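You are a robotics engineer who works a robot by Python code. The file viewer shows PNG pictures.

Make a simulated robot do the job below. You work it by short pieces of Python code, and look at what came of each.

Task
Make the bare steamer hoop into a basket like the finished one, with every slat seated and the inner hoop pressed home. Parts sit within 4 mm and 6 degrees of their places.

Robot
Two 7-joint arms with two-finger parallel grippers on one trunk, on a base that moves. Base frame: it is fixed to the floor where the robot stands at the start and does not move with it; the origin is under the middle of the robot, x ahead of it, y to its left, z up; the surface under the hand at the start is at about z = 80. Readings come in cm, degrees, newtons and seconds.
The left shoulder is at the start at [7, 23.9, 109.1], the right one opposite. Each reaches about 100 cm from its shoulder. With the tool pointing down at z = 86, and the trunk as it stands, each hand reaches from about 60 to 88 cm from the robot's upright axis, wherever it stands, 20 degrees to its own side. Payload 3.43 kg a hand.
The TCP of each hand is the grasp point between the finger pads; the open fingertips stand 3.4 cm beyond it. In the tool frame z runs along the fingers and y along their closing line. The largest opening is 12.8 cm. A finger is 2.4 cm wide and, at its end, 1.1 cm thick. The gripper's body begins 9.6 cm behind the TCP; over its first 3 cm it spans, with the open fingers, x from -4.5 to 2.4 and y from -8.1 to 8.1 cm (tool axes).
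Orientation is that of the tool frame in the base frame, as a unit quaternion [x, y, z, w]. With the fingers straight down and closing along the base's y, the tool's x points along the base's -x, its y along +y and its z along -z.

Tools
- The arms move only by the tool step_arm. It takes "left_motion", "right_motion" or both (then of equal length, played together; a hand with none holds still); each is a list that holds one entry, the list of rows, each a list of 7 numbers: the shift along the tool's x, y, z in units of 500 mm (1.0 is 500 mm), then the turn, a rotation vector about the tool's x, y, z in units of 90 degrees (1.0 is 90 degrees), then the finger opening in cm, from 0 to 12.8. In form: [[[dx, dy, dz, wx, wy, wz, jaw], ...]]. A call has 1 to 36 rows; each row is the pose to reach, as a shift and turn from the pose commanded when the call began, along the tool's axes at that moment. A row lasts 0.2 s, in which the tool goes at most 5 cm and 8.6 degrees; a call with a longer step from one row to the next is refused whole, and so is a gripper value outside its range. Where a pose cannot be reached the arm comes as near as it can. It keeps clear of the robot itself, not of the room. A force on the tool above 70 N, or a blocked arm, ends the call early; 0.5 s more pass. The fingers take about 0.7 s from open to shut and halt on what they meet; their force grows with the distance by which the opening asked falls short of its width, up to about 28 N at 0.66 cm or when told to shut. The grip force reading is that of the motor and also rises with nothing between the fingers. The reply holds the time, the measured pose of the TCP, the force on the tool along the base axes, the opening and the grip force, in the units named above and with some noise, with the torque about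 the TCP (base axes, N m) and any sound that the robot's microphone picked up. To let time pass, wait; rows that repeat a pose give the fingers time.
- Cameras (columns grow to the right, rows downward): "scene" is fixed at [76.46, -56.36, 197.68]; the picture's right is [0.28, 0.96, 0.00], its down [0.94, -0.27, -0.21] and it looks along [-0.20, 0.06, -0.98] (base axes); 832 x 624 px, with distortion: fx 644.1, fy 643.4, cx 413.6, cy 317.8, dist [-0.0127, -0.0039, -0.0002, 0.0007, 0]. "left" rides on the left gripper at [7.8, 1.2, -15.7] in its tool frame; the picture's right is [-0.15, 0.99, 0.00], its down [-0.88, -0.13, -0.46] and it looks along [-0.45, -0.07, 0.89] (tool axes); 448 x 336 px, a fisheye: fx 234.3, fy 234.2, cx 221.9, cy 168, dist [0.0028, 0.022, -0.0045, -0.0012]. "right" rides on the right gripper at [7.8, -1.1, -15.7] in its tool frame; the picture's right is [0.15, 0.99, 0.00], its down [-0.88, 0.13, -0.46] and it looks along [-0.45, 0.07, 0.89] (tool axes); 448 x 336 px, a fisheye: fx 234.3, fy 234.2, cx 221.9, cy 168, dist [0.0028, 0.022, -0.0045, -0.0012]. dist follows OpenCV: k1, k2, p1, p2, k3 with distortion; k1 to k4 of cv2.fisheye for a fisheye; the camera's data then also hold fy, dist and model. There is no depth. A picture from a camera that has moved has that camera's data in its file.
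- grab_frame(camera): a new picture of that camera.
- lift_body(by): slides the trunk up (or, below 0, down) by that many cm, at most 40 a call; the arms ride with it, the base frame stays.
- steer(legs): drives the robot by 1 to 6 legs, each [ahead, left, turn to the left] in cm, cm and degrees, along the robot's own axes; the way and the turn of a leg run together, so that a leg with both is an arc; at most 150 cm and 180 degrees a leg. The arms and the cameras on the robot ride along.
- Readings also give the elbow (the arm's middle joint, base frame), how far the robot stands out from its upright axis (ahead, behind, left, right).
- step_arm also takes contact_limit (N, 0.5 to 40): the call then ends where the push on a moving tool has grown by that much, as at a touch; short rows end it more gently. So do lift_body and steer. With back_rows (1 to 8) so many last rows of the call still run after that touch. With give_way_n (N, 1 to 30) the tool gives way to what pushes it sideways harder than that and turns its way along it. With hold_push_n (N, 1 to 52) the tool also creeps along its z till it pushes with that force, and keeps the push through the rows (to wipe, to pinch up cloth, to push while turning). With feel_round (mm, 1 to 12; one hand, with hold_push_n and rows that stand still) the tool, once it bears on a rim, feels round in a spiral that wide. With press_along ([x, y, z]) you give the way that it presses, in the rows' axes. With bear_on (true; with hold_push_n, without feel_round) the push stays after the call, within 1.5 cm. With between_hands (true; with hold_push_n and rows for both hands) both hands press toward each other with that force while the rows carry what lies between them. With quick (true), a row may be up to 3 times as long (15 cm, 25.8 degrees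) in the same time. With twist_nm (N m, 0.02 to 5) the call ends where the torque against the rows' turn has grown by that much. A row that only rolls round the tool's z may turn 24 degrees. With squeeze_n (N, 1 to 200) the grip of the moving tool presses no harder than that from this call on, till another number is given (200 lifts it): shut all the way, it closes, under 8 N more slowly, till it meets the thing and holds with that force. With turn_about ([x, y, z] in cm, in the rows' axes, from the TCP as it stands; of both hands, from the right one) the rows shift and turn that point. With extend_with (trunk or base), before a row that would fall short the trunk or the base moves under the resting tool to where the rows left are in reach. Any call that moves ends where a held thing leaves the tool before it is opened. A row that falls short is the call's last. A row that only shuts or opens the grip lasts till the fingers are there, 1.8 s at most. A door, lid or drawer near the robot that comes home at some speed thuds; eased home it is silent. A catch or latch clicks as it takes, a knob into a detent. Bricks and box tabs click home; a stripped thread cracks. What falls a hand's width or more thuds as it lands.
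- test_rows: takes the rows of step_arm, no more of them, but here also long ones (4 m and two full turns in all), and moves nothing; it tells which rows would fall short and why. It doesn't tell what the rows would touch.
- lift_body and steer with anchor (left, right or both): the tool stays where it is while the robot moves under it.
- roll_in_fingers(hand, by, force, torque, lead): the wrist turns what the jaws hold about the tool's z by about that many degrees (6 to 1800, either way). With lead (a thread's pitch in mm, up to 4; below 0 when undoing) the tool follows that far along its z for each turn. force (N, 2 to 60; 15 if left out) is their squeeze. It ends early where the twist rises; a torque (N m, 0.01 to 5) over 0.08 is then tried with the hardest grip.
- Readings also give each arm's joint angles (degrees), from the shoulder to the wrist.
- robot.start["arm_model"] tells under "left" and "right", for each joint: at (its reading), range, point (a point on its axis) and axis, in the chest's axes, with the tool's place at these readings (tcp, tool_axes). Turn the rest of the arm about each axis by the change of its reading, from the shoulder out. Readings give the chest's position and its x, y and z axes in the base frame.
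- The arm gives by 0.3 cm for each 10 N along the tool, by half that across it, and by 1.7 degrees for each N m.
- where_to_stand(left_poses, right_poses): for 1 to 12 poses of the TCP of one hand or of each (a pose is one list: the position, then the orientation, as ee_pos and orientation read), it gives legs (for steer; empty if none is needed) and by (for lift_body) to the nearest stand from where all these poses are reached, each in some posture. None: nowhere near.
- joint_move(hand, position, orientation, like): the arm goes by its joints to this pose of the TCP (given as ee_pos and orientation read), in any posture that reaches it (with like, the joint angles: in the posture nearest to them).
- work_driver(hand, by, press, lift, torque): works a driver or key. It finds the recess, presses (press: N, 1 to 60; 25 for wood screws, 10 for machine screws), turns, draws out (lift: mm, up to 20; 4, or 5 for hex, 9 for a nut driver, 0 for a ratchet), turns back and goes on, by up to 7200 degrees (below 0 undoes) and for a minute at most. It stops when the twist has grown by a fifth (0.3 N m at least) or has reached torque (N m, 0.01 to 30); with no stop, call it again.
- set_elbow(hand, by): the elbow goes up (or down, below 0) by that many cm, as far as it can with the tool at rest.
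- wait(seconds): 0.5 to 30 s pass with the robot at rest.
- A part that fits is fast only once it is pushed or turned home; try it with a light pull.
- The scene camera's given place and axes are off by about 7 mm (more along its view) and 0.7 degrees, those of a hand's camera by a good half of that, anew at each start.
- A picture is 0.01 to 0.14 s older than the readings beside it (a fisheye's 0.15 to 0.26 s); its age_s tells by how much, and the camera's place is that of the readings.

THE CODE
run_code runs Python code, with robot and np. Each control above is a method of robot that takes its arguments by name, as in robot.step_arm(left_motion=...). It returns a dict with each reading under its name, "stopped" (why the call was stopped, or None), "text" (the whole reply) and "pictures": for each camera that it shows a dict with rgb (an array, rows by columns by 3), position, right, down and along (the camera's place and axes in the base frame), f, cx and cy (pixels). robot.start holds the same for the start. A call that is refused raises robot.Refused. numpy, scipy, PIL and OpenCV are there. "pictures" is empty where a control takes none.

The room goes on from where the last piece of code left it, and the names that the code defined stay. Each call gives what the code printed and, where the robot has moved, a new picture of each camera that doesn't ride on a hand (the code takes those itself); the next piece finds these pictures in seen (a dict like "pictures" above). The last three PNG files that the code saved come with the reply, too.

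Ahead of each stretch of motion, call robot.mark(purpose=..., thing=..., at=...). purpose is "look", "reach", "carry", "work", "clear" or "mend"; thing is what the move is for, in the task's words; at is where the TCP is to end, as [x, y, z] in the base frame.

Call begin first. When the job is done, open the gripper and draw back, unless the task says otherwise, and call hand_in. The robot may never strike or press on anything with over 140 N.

Request:
begin()

```text
The code runs in /workdir/runs/start0.
time_s: 0.0
left_ee_pos: [51.39, -9.66, 109.6]
left_orientation: [0.0, 1.0, 0.001, -0.001]
left_wrist_force: [-0.2, 0.0, -0.9]
left_moment: [0.01, -0.03, 0.02]
left_finger_gap: 12.82
left_grasp_force: 0.0
left_joint angles: [105.9, 1.9, -71.9, 87.0, -74.3, 108.7, -89.7]
left_elbow: [48.0, 22.18, 121.93]
right_ee_pos: [36.9, -47.67, 106.77]
right_orientation: [-0.001, 1.0, 0.001, -0.001]
right_wrist_force: [-0.3, 0.9, -0.3]
right_moment: [0.0, 0.01, 0.0]
right_finger_gap: 12.8
right_grasp_force: 0.0
right_joint angles: [9.8, 111.0, 11.5, 122.3, -60.9, 96.0, -145.8]
right_elbow: [7.73, -63.69, 125.28]
trunk travel left (down, up): [-57.1, 36.9]
robot x, y, heading: [-0.14, -0.24, -0.1]
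stands out: [57.9, 29.9, 30.6, 72.5]
chest position: [0.31, -0.24, 109.04]
chest axes: [[1.0, 0.0, -0.0031], [0.0, 1.0, 0.0022], [0.0031, -0.0022, 1.0]]
at 0 s; pictures: scene
```

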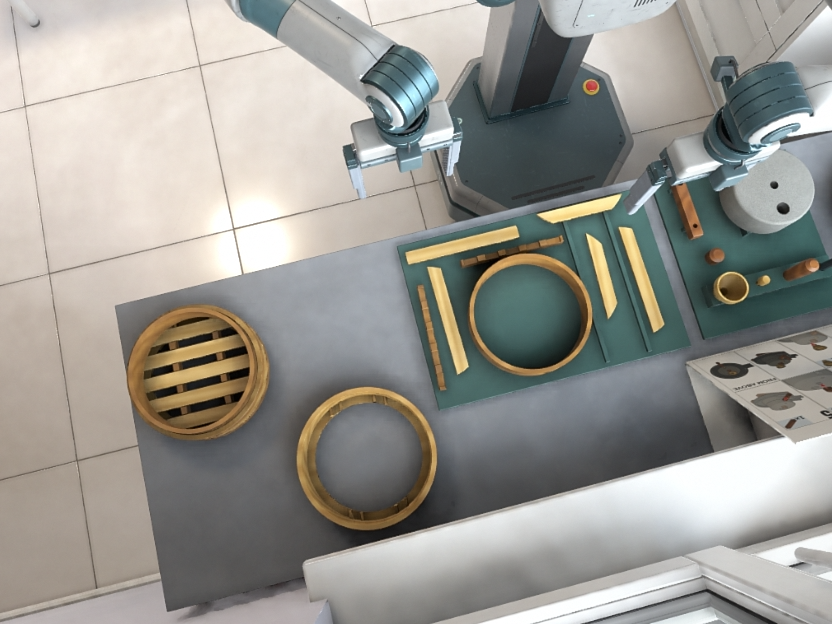

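```python
from PIL import Image
import cv2
print(robot.start.keys())
P=robot.start['pictures']
for k,v in P.items():
    print(k,{a:(b if a!='rgb' else b.shape) for a,b in v.items()})
print(robot.start['arm_model'])
def crop(rgb,box,s,name):
    im=Image.fromarray(rgb).crop(box)
    im=im.resize((int(im.width*s),int(im.height*s)),Image.BICUBIC); im.save(name)
rgb=P['scene']['rgb']
crop(rgb,(115,290,285,460),6,'a.png')
crop(rgb,(285,375,455,545),6,'b.png')
crop(rgb,(390,180,700,420),4,'c.png')
```

```text
dict_keys(['stopped', 'text', 'time_s', 'left_ee_pos', 'left_orientation', 'left_wrist_force', 'left_moment', 'left_finger_gap', 'left_grasp_force', 'left_joint angles', 'left_elbow', 'right_ee_pos', 'right_orientation', 'right_wrist_force', 'right_moment', 'right_finger_gap', 'right_grasp_force', 'right_joint angles', 'right_elbow', 'trunk travel left (down, up)', 'robot x, y, heading', 'stands out', 'chest position', 'chest axes', 'pictures', 'arm_model'])
scene {'position': array([ 76.46, -56.36, 197.68]), 'right': array([0.2786, 0.9604, 0.    ]), 'down': array([ 0.9393, -0.2725, -0.2084]), 'along': array([-0.2001,  0.0581, -0.978 ]), 'f': 644.1, 'cx': 413.6, 'cy': 317.8, 'fy': 643.4, 'dist': array([-0.0127, -0.0039, -0.0002,  0.0007,  0.    ]), 'model': 'radial', 'age_s': 0.049, 'rgb': (624, 832, 3)}
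right {'position': array([ 29.23, -48.73, 122.42]), 'right': array([-1.473e-01,  9.891e-01, -3.000e-04]), 'down': array([0.8808, 0.1312, 0.455 ]), 'along': array([ 0.4501,  0.0668, -0.8905]), 'f': 234.3, 'cx': 221.9, 'cy': 168.0, 'fy': 234.2, 'dist': array([ 0.0028,  0.022 , -0.0045, -0.0012]), 'model': 'fisheye', 'age_s': 0.213, 'rgb': (336, 448, 3)}
left {'position': array([ 43.73,  -8.46, 125.28]), 'right': array([0.1468, 0.9891, 0.0023]), 'down': array([ 0.8807, -0.1317,  0.4551]), 'along': array([ 0.4505, -0.0648, -0.8904]), 'f': 234.3, 'cx': 221.9, 'cy': 168.0, 'fy': 234.2, 'dist': array([ 0.0028,  0.022 , -0.0045, -0.0012]), 'model': 'fisheye', 'age_s': 0.199, 'rgb': (336, 448, 3)}
{'left': {'at': [105.9, 1.9, -71.89, 87.05, -74.33, 108.68, -89.71], 'range': [[-66.0, 170.0], [-23.0, 147.0], [-147.0, 147.0], [2.0, 144.0], [-164.0, 164.0], [-115.0, 115.0], [-172.0, 172.0]], 'point': [[6.66, 16.57, 0.02], [6.66, 24.18, 0.0], [19.0, 24.62, 3.56], [47.62, 22.53, 12.87], [50.69, 12.61, 17.21], [50.55, -9.05, 24.61], [50.57, -9.07, 19.11]], 'axis': [[0.0, -1.0, 0.0022], [-0.277, 0.0021, 0.9609], [-0.9603, -0.0337, -0.2768], [0.2732, -0.3127, -0.9097], [0.0063, 0.9463, -0.3234], [1.0, -0.0049, 0.0052], [-0.0051, 0.0034, 1.0]], 'slides': [False, False, False, False, False, False, False], 'tcp': [50.67, -9.13, 1.01], 'tool_axes': [[-1.0, -0.0002, -0.0051], [-0.0001, 1.0, -0.0034], [0.0051, -0.0034, -1.0]]}, 'right': {'at': [9.78, 111.0, 11.46, 122.31, -60.88, 96.04, -145.85], 'range': [[-66.0, 170.0], [-23.0, 147.0], [-147.0, 147.0], [2.0, 144.0], [-164.0, 164.0], [-115.0, 115.0], [-172.0, 172.0]], 'point': [[6.66, -16.09, 0.09], [6.66, -23.7, 0.11], [5.86, -35.69, 4.67], [7.05, -63.43, 16.47], [17.36, -59.85, 19.22], [36.17, -47.05, 21.68], [36.2, -47.06, 16.18]], 'axis':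 [[0.0, -1.0, 0.0022], [-0.9849, -0.0004, -0.1729], [-0.062, -0.9328, 0.355], [-0.3539, 0.3531, 0.8661], [0.8218, 0.5595, 0.1077], [-0.5623, 0.8269, -0.0051], [0.0049, -0.0028, -1.0]], 'slides': [False, False, False, False, False, False, False], 'tcp': [36.29, -47.11, -1.92], 'tool_axes': [[-1.0, -0.0011, -0.0049], [-0.0011, 1.0, -0.0028], [0.0049, -0.0028, -1.0]]}}
at 0 s; pictures: a.png, b.png, c.png
```

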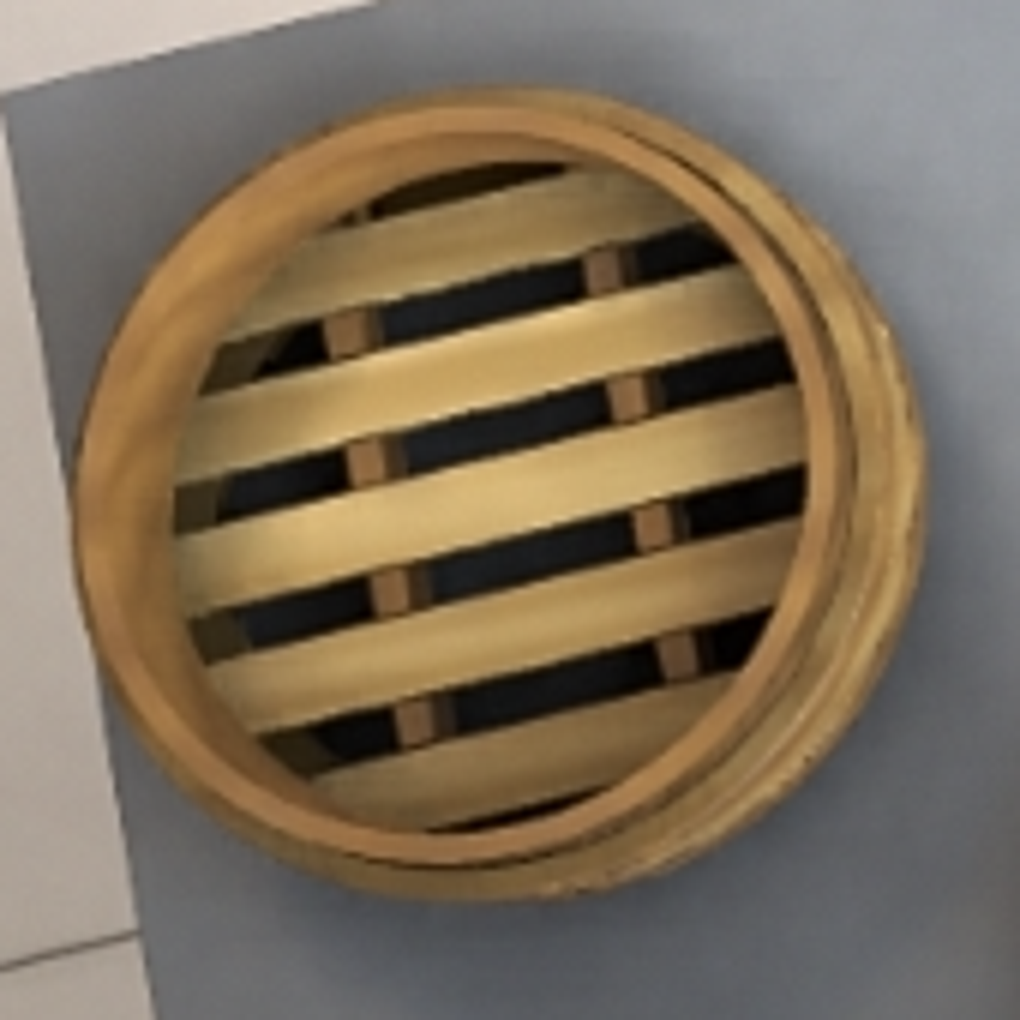

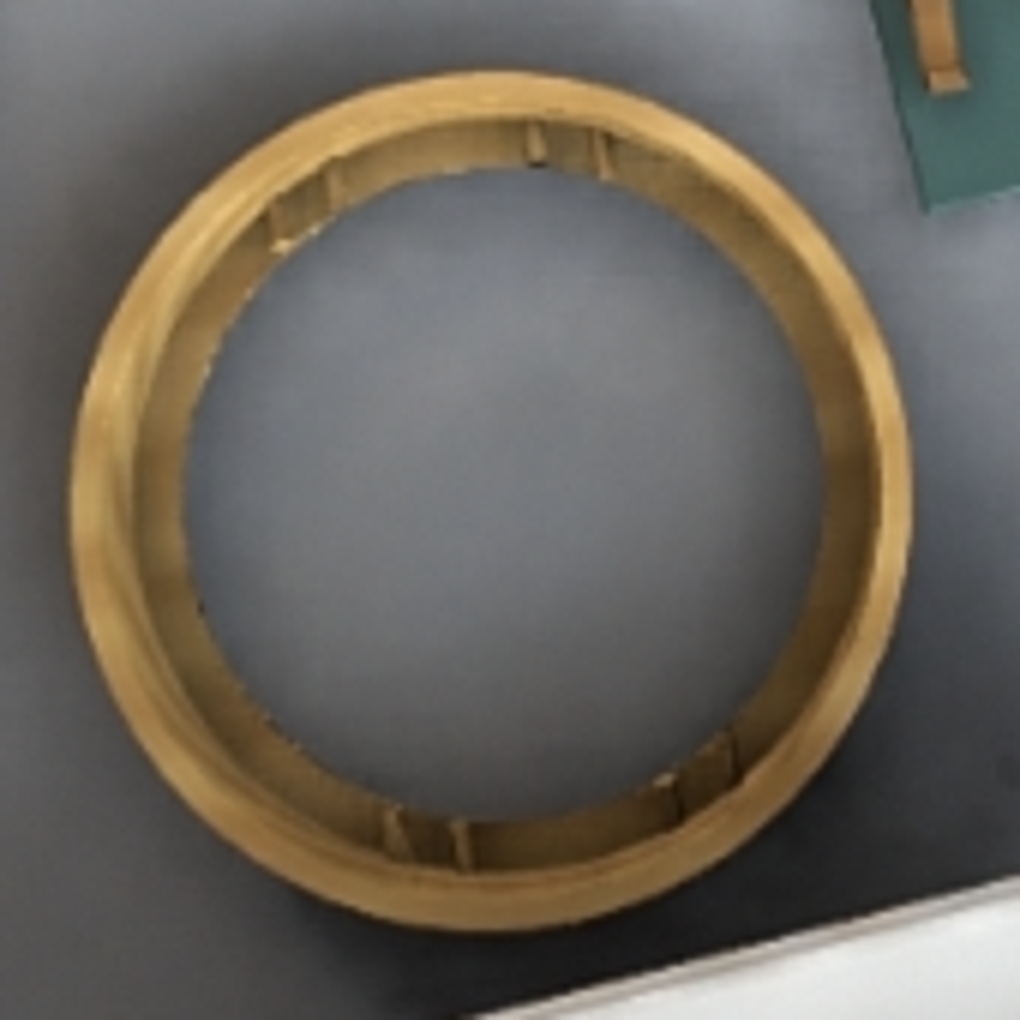

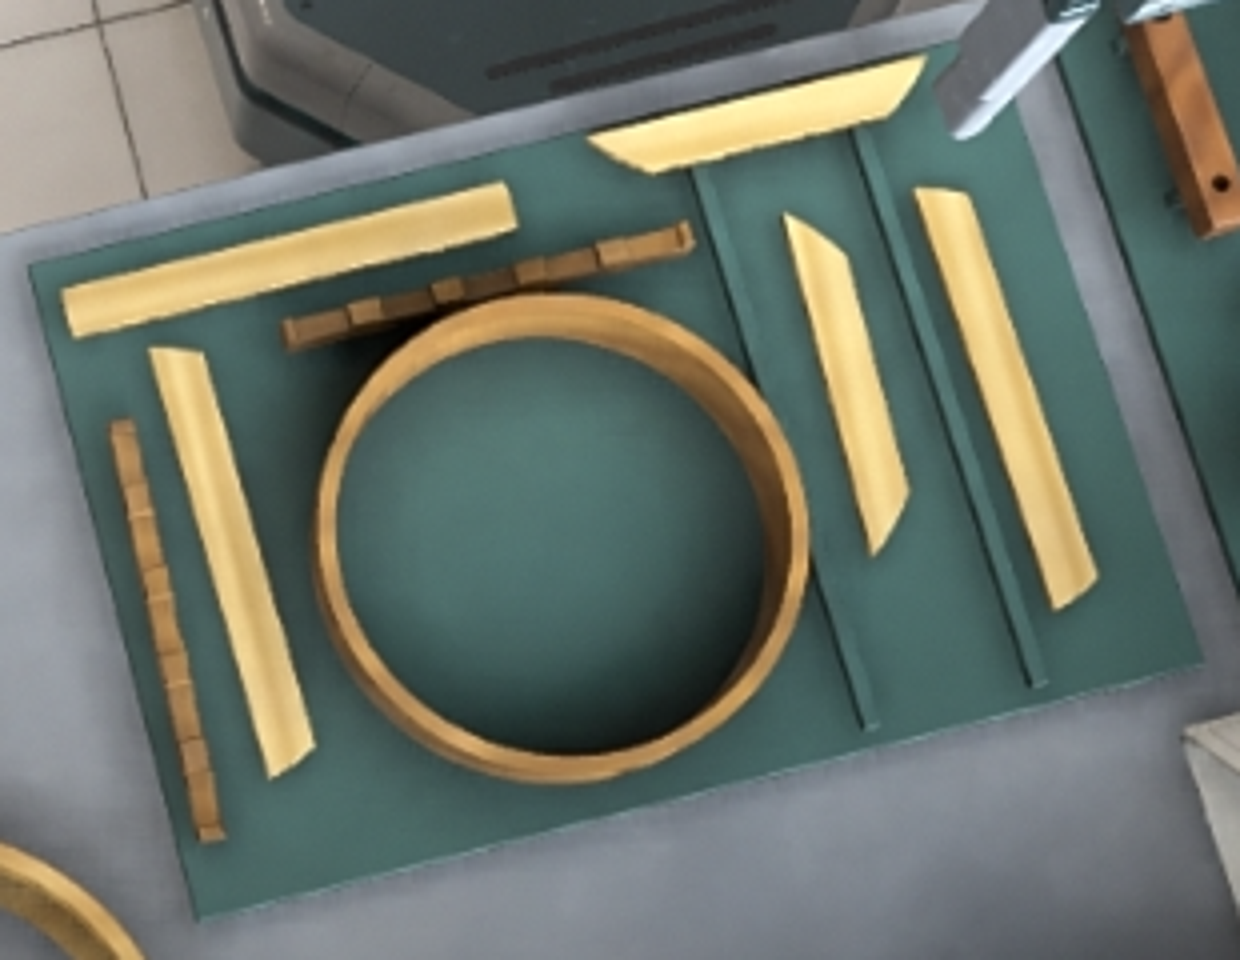

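```python
from scipy.spatial.transform import Rotation as Rot
def Kof(c): return np.array([[c['f'],0,c['cx']],[0,c['fy'],c['cy']],[0,0,1.]])
def Rof(c):
    R=np.array([c['right'],c['down'],c['along']],float)
    u,s,vt=np.linalg.svd(R); return u@vt
def proj(c,X):
    X=np.asarray(X,float); sh=X.shape[:-1]
    Y=(X.reshape(-1,3)-c['position'])@Rof(c).T
    d=c['dist']
    if c['model']=='fisheye':
        r=np.hypot(Y[:,0],Y[:,1]); th=np.arctan2(r,Y[:,2])
        td=th*(1+d[0]*th**2+d[1]*th**4+d[2]*th**6+d[3]*th**8)
        s=td/np.maximum(r,1e-9); x=Y[:,0]*s; y=Y[:,1]*s
    else:
        a=Y[:,0]/Y[:,2]; b=Y[:,1]/Y[:,2]; r2=a*a+b*b
        k=1+d[0]*r2+d[1]*r2**2+d[4]*r2**3
        x=a*k+2*d[2]*a*b+d[3]*(r2+2*a*a); y=b*k+d[2]*(r2+2*b*b)+2*d[3]*a*b
    return np.stack([c['f']*x+c['cx'],c['fy']*y+c['cy']],-1).reshape(sh+(2,))
def ray(c,uv):
    uv=np.asarray(uv,float).reshape(-1,1,2)
    if c['model']=='fisheye':
        p=cv2.fisheye.undistortPoints(uv,Kof(c),np.array(c['dist'],float))
    else:
        p=cv2.undistortPoints(uv,Kof(c),np.array(c['dist'],float))
    p=p.reshape(-1,2); v=np.c_[p,np.ones(len(p))]@Rof(c)
    return v/np.linalg.norm(v,axis=1,keepdims=True)
def back(c,uv,z):
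    v=ray(c,uv); t=(z-c['position'][2])/v[:,2]
    return c['position']+v*t[:,None]
def top(c,x0,x1,y0,y1,z,s,name=None,grid=5):
    # picture: up = +x, left = +y
    xs=np.arange(x1,x0,-1/s); ys=np.arange(y1,y0,-1/s)
    Y,X=np.meshgrid(ys,xs)
    uv=proj(c,np.stack([X,Y,np.full_like(X,z)],-1)).astype(np.float32)
    im=cv2.remap(c['rgb'],uv[...,0],uv[...,1],cv2.INTER_CUBIC)
    im=np.ascontiguousarray(np.clip(im,0,255).astype(np.uint8))
    if grid:
        for x in np.arange(np.ceil(x0/grid)*grid,x1,grid):
            r=int(round((x1-x)*s)); cv2.line(im,(0,r),(12,r),(255,0,0),1); cv2.putText(im,'%g'%x,(14,r+4),0,0.4,(255,0,0),1)
            for y in np.arange(np.ceil(y0/grid)*grid,y1,grid):
                cv2.circle(im,(int(round((y1-y)*s)),r),1,(255,0,0),-1)
        for y in np.arange(np.ceil(y0/grid)*grid,y1,grid):
            q=int(round((y1-y)*s)); cv2.line(im,(q,0),(q,12),(255,0,0),1); cv2.putText(im,'%g'%y,(q-12,24),0,0.4,(255,0,0),1)
    if name: Image.fromarray(im).save(name)
    return im
def avg(cam,n=6):
    fr=[robot.grab_frame(camera=cam)['pictures'][cam] for i in range(n)]
    c=dict(fr[-1]); c['rgb']=np.mean([f['rgb'].astype(np.float32) for f in fr],0).round().astype(np.uint8)
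    for k in ['position','right','down','along']: c[k]=np.mean([f[k] for f in fr],0)
    return c
S0=avg('scene',10); L0=avg('left'); R0=avg('right')
top(S0,15,110,-125,25,80,9,'a.png',10)
crop(L0['rgb'],(0,0,448,336),2.5,'b.png')
crop(R0['rgb'],(0,0,448,336),2.5,'c.png')
```

```text
at 0 s; pictures: a.png, b.png, c.png
```

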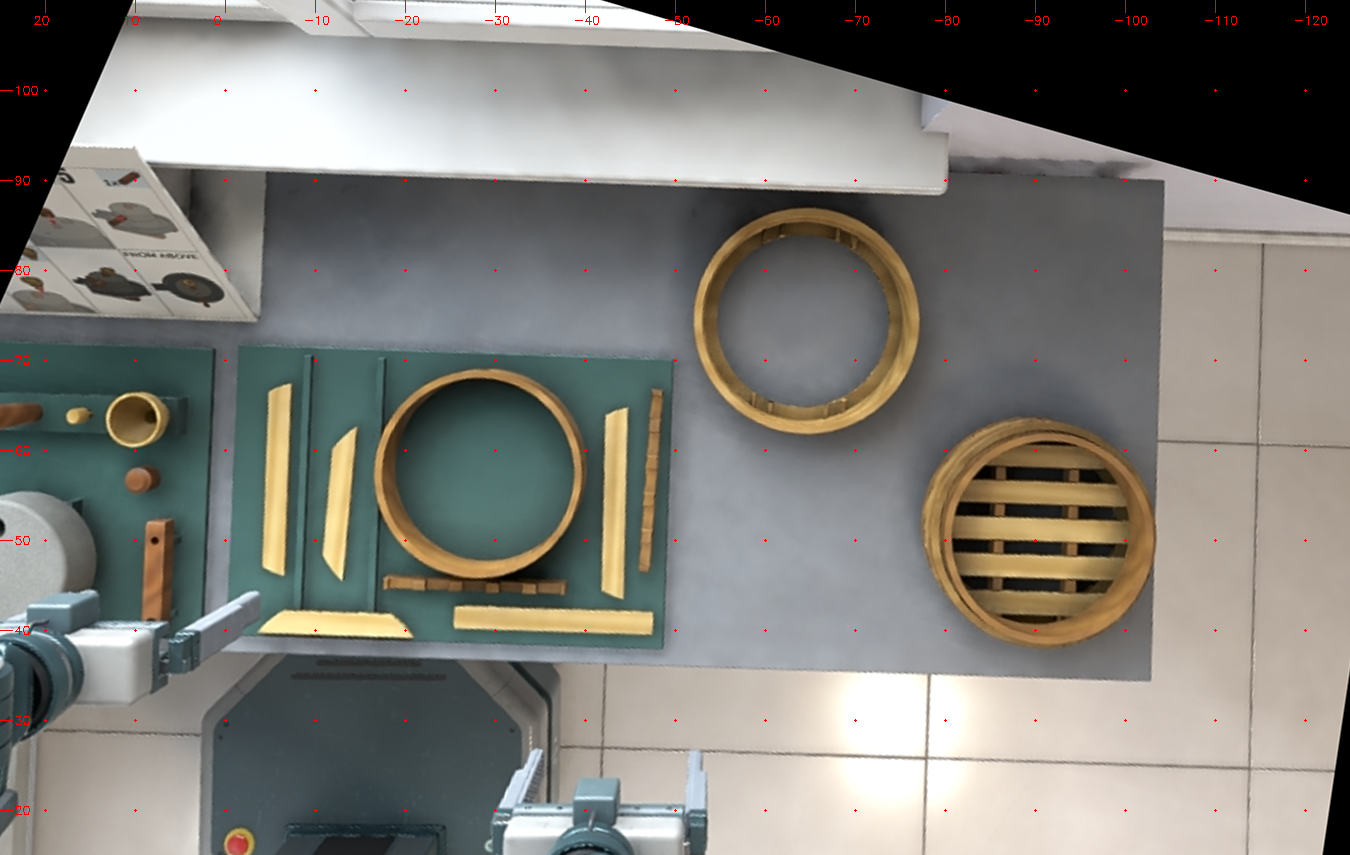

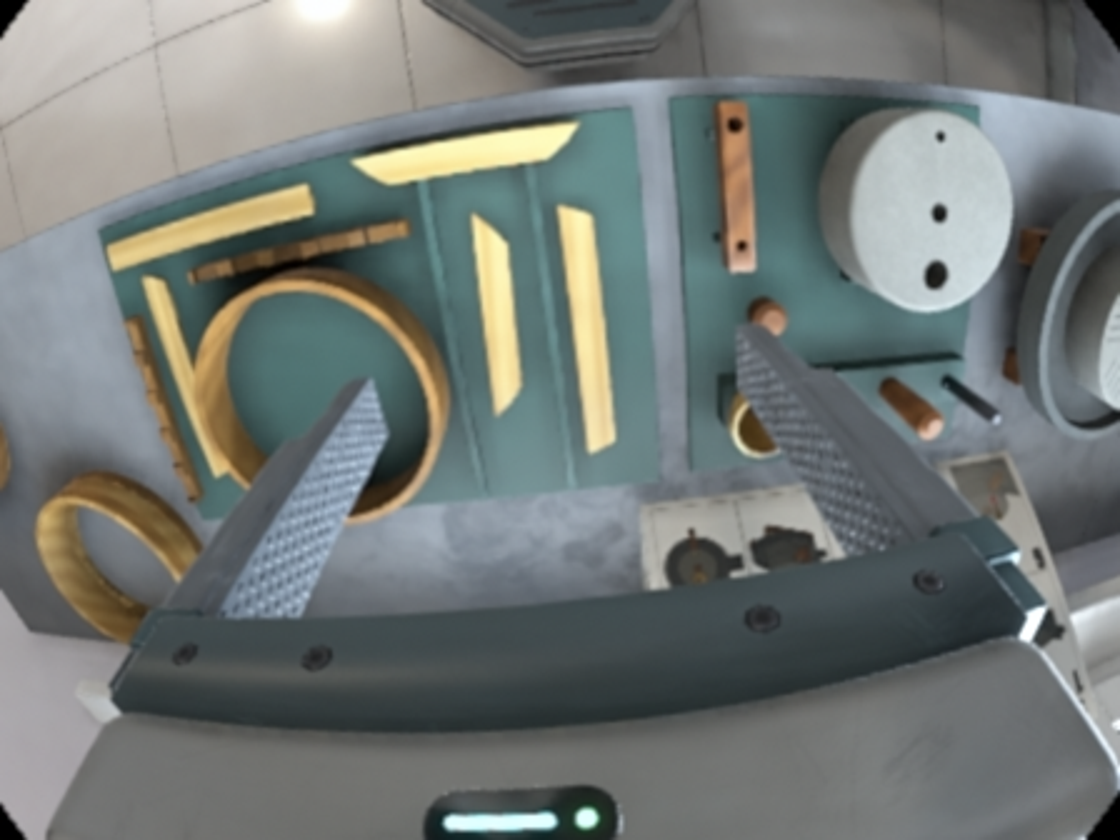

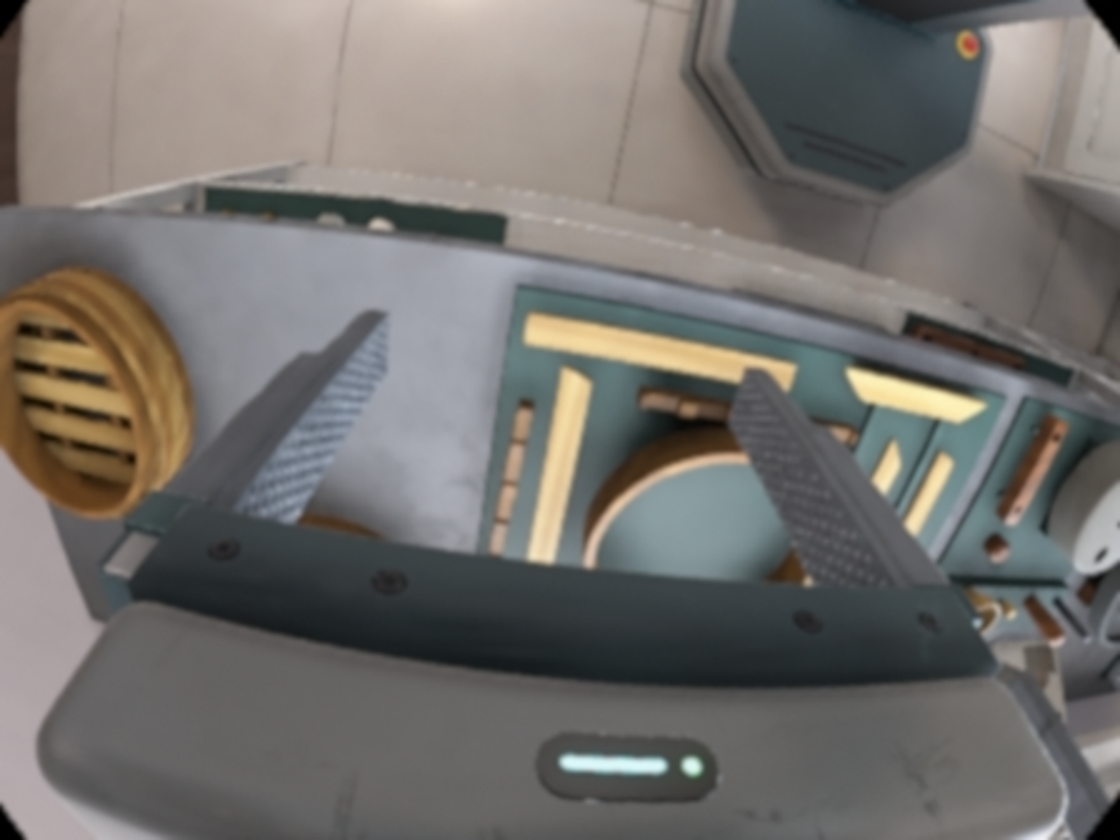

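```python
top(S0,35,75,-52,2,80.5,24,'a.png',5)
top(L0,35,75,-52,2,80.5,24,'b.png',5)
top(R0,35,75,-52,2,80.5,24,'c.png',5)
```

```text
at 0 s; pictures: a.png, b.png, c.png
```

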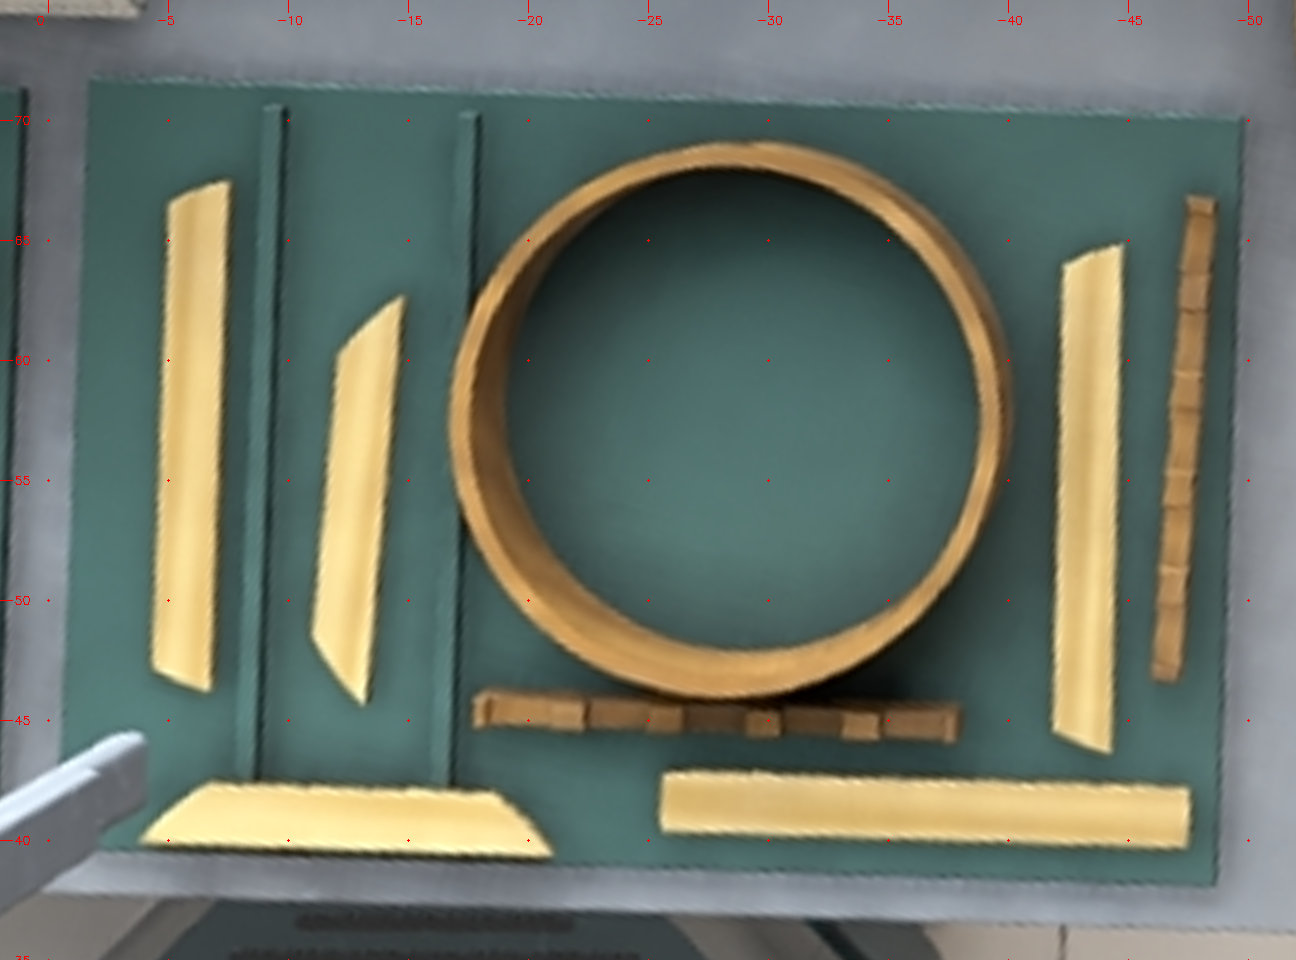

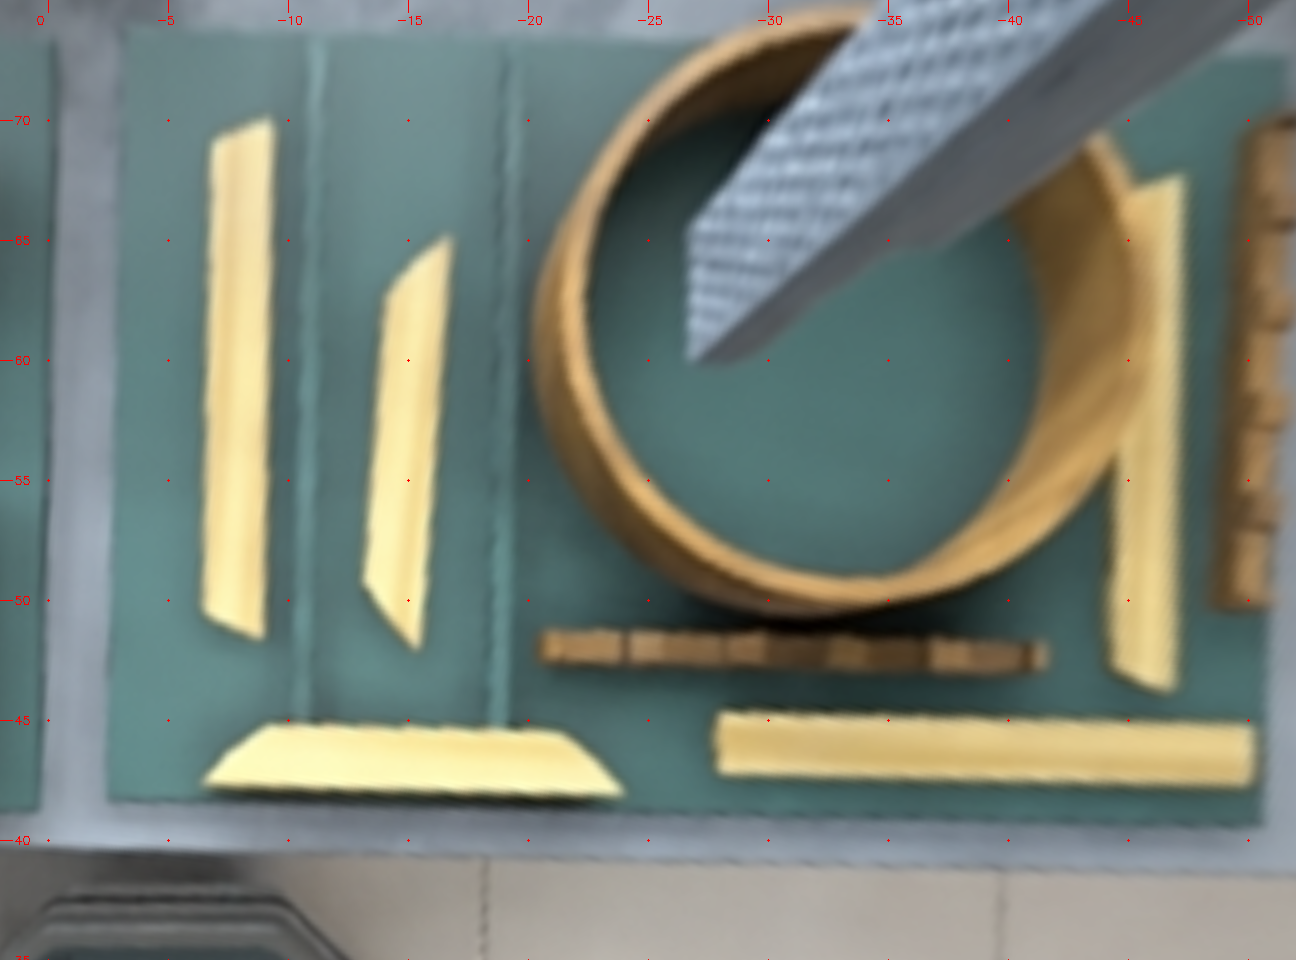

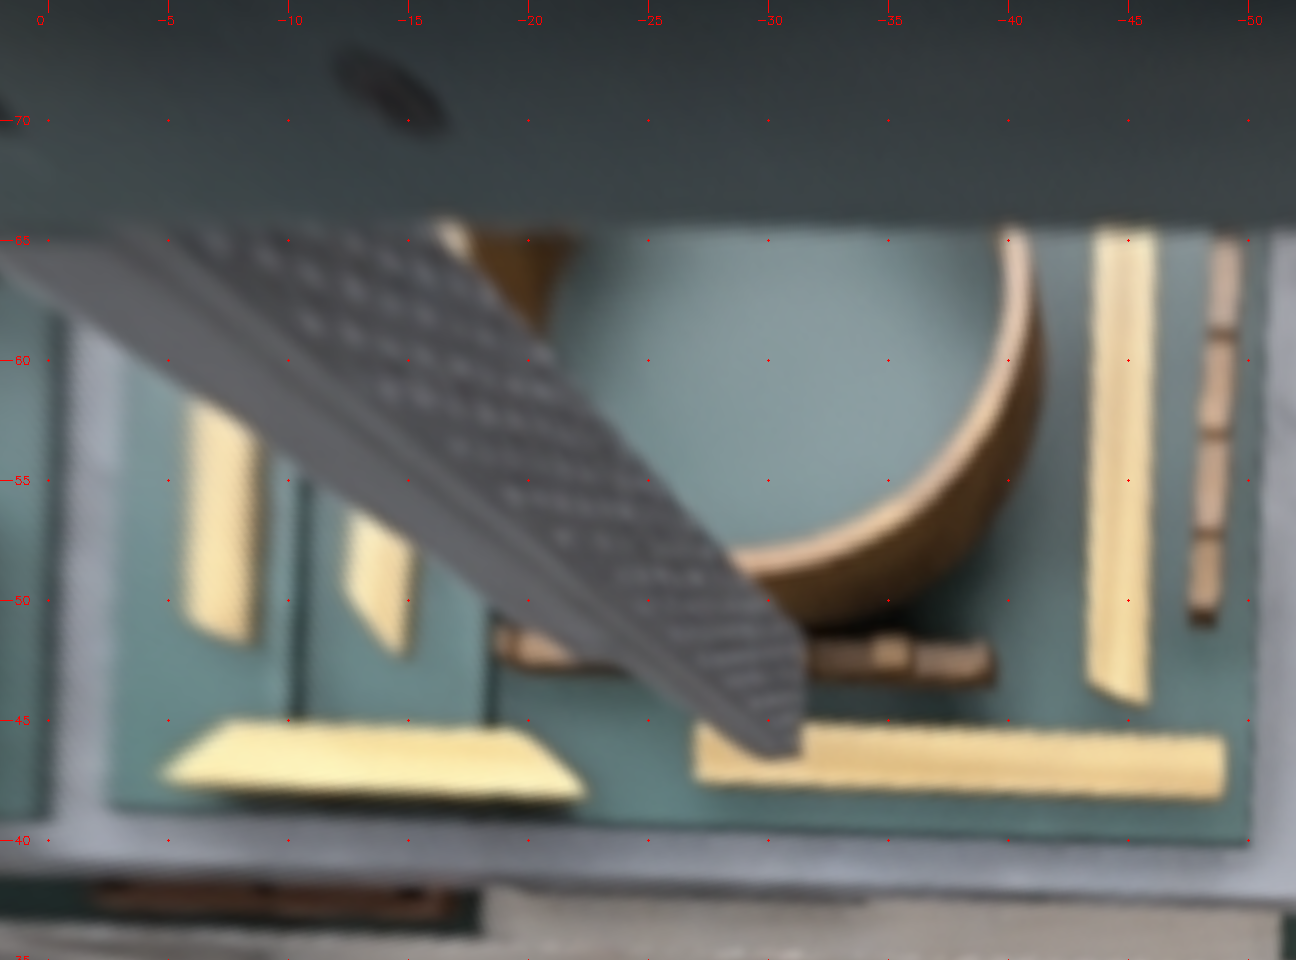

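```python
from scipy.optimize import least_squares
np.set_printoptions(precision=2,suppress=True,linewidth=160)
def r2uv(c,p,x1=75,y1=2,z=80.5,s=24): return proj(c,[x1-p[1]/s,y1-p[0]/s,z])
oS=dict(mFL=(91,78),mFR=(1243,118),mNR=(1216,884),A0=(168,203),A1=(230,180),A2=(211,692),A3=(152,667),B0=(337,352),B1=(405,294),B2=(364,706),B3=(312,640),C0=(140,842),C1=(209,782),C2=(494,792),C3=(554,857),D0=(663,771),D1=(1190,788),D2=(1188,849),D3=(660,831),E0=(1063,265),E1=(1123,243),E2=(1111,753),E3=(1053,730))
oL=dict(mFL=(124,27),mFR=(1288,57),mNR=(1263,826),mNL=(107,800),A0=(211,143),A1=(274,117),A2=(264,640),A3=(203,612),B0=(385,294),B1=(452,233),B2=(419,652),B3=(363,582),C0=(202,785),C1=(268,724),C2=(562,732),C3=(625,796),D0=(718,712),D1=(1255,727),D2=(1253,787),D3=(716,773),E1=(1186,174),E2=(1177,694),E3=(1112,668))
oR=dict(mNR=(1249,843),mNL=(108,807),A2=(253,646),A3=(187,620),B2=(405,660),B3=(345,592),C0=(158,778),C1=(229,720),C2=(520,730),C3=(587,798),D0=(695,720),D1=(1225,738),D2=(1224,799),D3=(695,781),E2=(1149,707),E3=(1087,682))
def corr(c,d):
    # d: shift (cm) and turn (deg) in the camera's own axes
    R=Rof(c); o=dict(c); o['position']=np.array(c['position'])+np.asarray(d[:3])@R
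    R2=Rot.from_rotvec(np.radians(d[3:6])).as_matrix().T@R
    o['right'],o['down'],o['along']=R2; return o
names=sorted(set(oS)|set(oL)|set(oR)); names.remove('E0')
obs=[]
for i,(c,o) in enumerate([(S0,oS),(L0,oL),(R0,oR)]):
    for n,p in o.items():
        if n in names: obs.append((i,names.index(n),r2uv(c,p)))
X0=np.array([[75-(oL[n])[1]/24,2-oL[n][0]/24,80.5] for n in names])
def res(p):
    d=p[:18].reshape(3,6); X=p[18:].reshape(-1,3)
    cs=[corr(c,d[i]) for i,c in enumerate([S0,L0,R0])]
    r=[(proj(cs[i],X[j])-uv)/0.4 for i,j,uv in obs]
    r+= [d[0]/[.5,.5,.8,.5,.5,.5],d[1]/.28,d[2]/.28]
    zm=np.array([X[names.index(n),2] for n in names if n[0]=='m']); r.append((zm-zm.mean())/0.05)
    zm=np.array([X[names.index(n),2] for n in names if n[0] in 'ABDE']); r.append((zm-zm.mean())/0.15)
    return np.concatenate(r)
s=least_squares(res,np.r_[np.zeros(18),X0.ravel()],loss='soft_l1')
dS,dL,dR=s.x[:18].reshape(3,6); print(dS,dL,dR,s.cost)
for n,X in zip(names,s.x[18:].reshape(-1,3)): print(n,X)
Sc=corr(S0,dS)
top(Sc,61,91,-81,-51,82,36,'a.png',5)
top(Sc,38,68,-106,-76,83,36,'b.png',5)
crop(R0['rgb'],(0,95,100,225),8,'c.png')
```

```text
[-0.35  0.2   0.21 -0.79 -0.17 -0.26] [ 0.05 -0.2   0.13  0.31 -0.11  0.26] [ 0.03  0.19 -0.2  -0.17  0.09 -0.12] 13.195674422934044
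A0 [67.93 -6.84 81.54]
A1 [68.91 -9.39 81.59]
A2 [47.89 -8.87 81.49]
A3 [48.96 -6.41 81.57]
B0 [ 61.84 -13.83  81.53]
B1 [ 64.25 -16.58  81.53]
B2 [ 47.35 -15.15  81.5 ]
B3 [ 50.11 -12.91  81.58]
C0 [42.08 -6.41 82.62]
C1 [44.47 -9.05 82.4 ]
C2 [ 44.1  -20.68  82.43]
C3 [ 41.47 -23.2   82.28]
D0 [ 44.82 -27.27  81.58]
D1 [ 44.15 -48.93  81.57]
D2 [ 41.68 -48.87  81.56]
D3 [ 42.35 -27.21  81.53]
E1 [ 66.46 -46.07  81.59]
E2 [ 45.5  -45.76  81.52]
E3 [ 46.5  -43.26  81.49]
mFL [73.04 -3.31 80.87]
mFR [ 71.6  -50.92  80.87]
mNL [41.4  -2.41 80.88]
mNR [ 40.04 -49.95  80.87]
at 0 s; pictures: a.png, b.png, c.png
```

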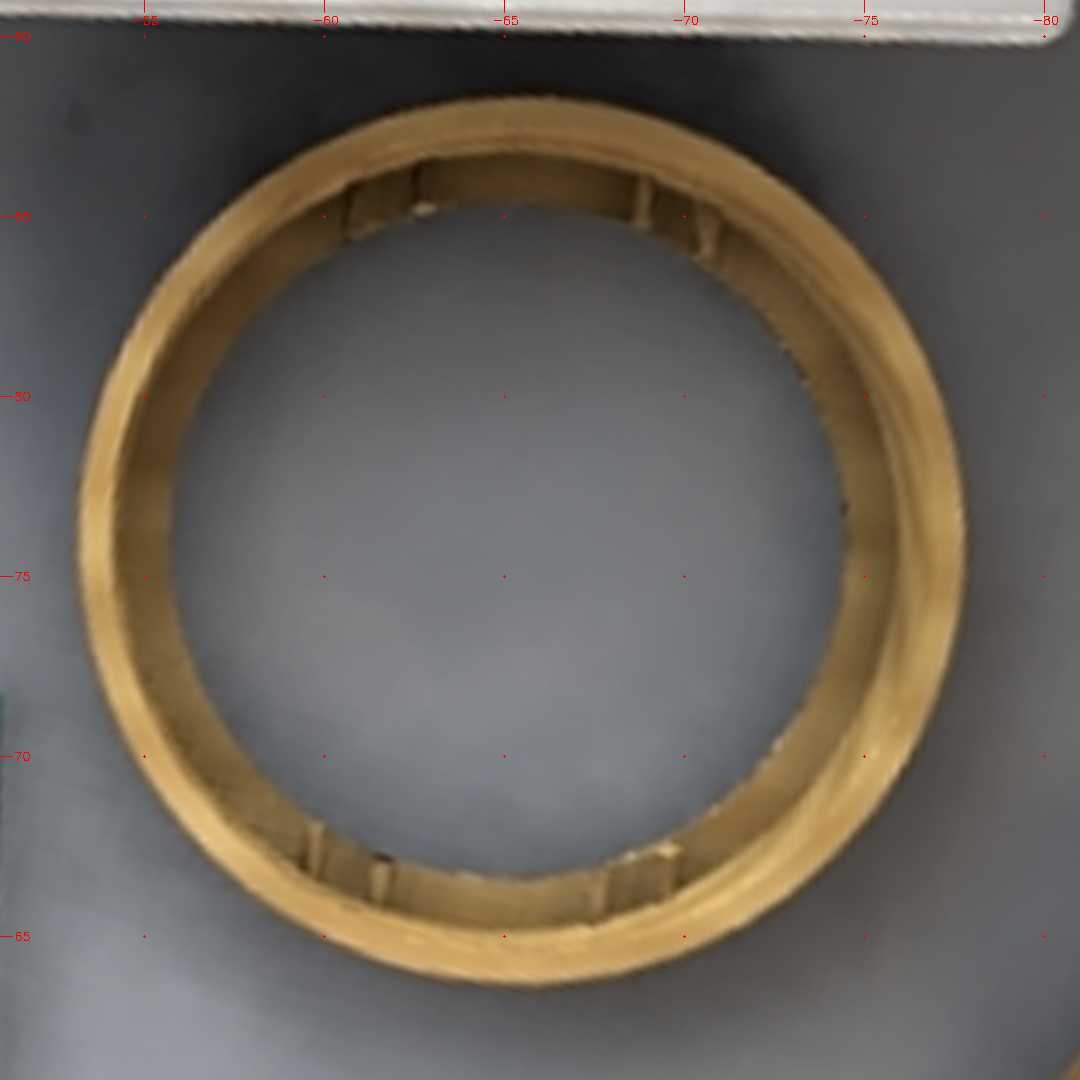

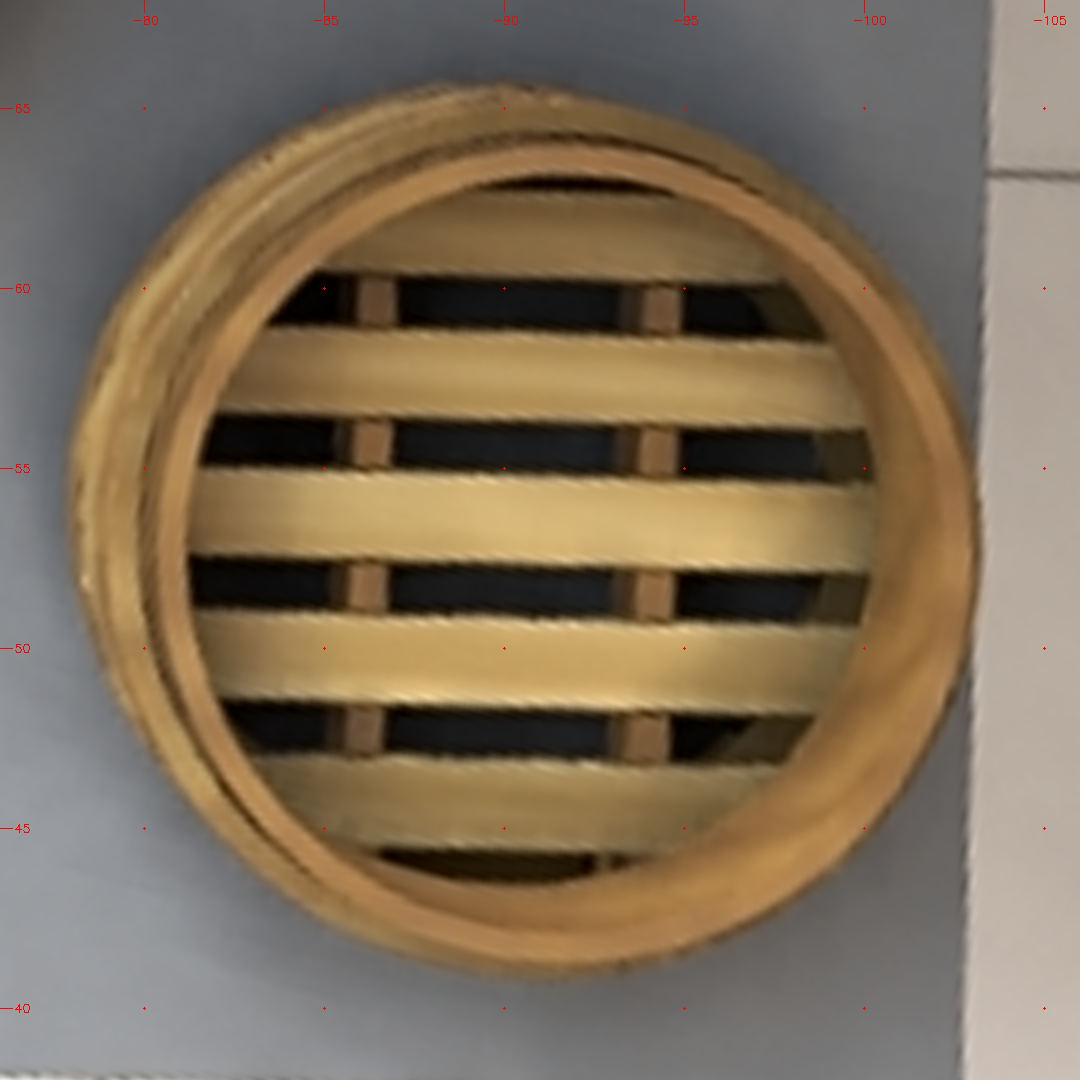

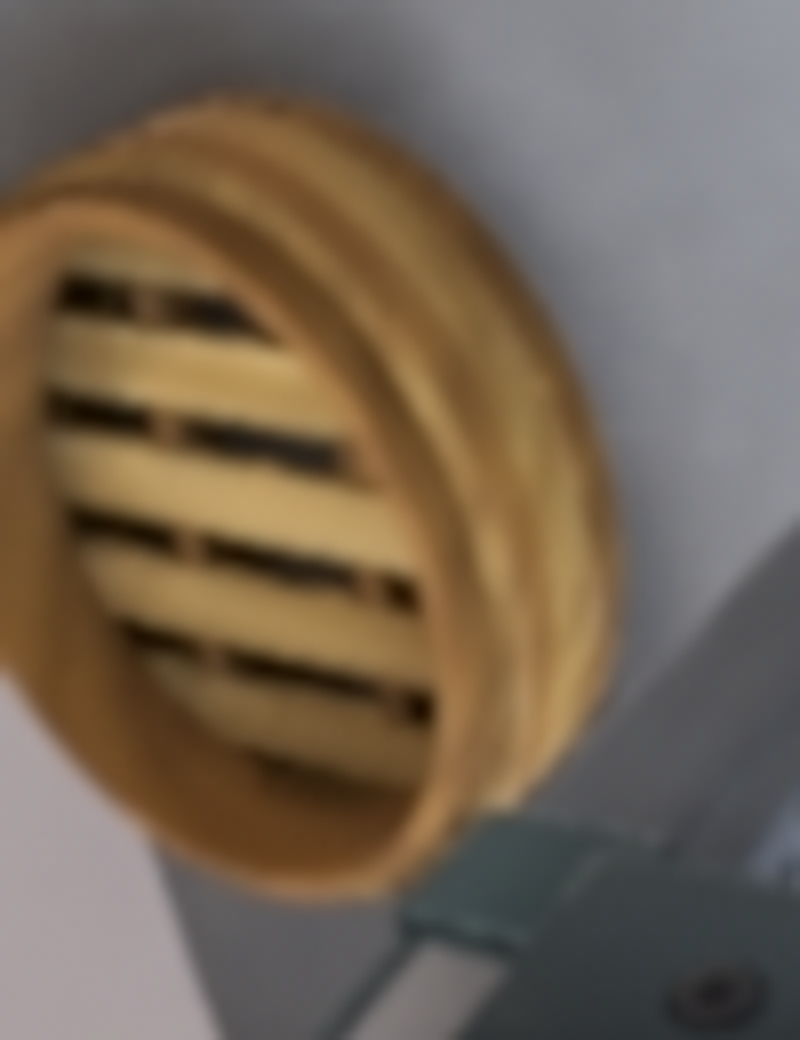

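```python
crop(S0['rgb'],(0,470,440,624),3,'a.png')
crop(S0['rgb'],(330,30,480,210),6,'b.png')
crop(S0['rgb'],(610,40,832,230),5,'c.png')
```

```text
at 0 s; pictures: a.png, b.png, c.png
```

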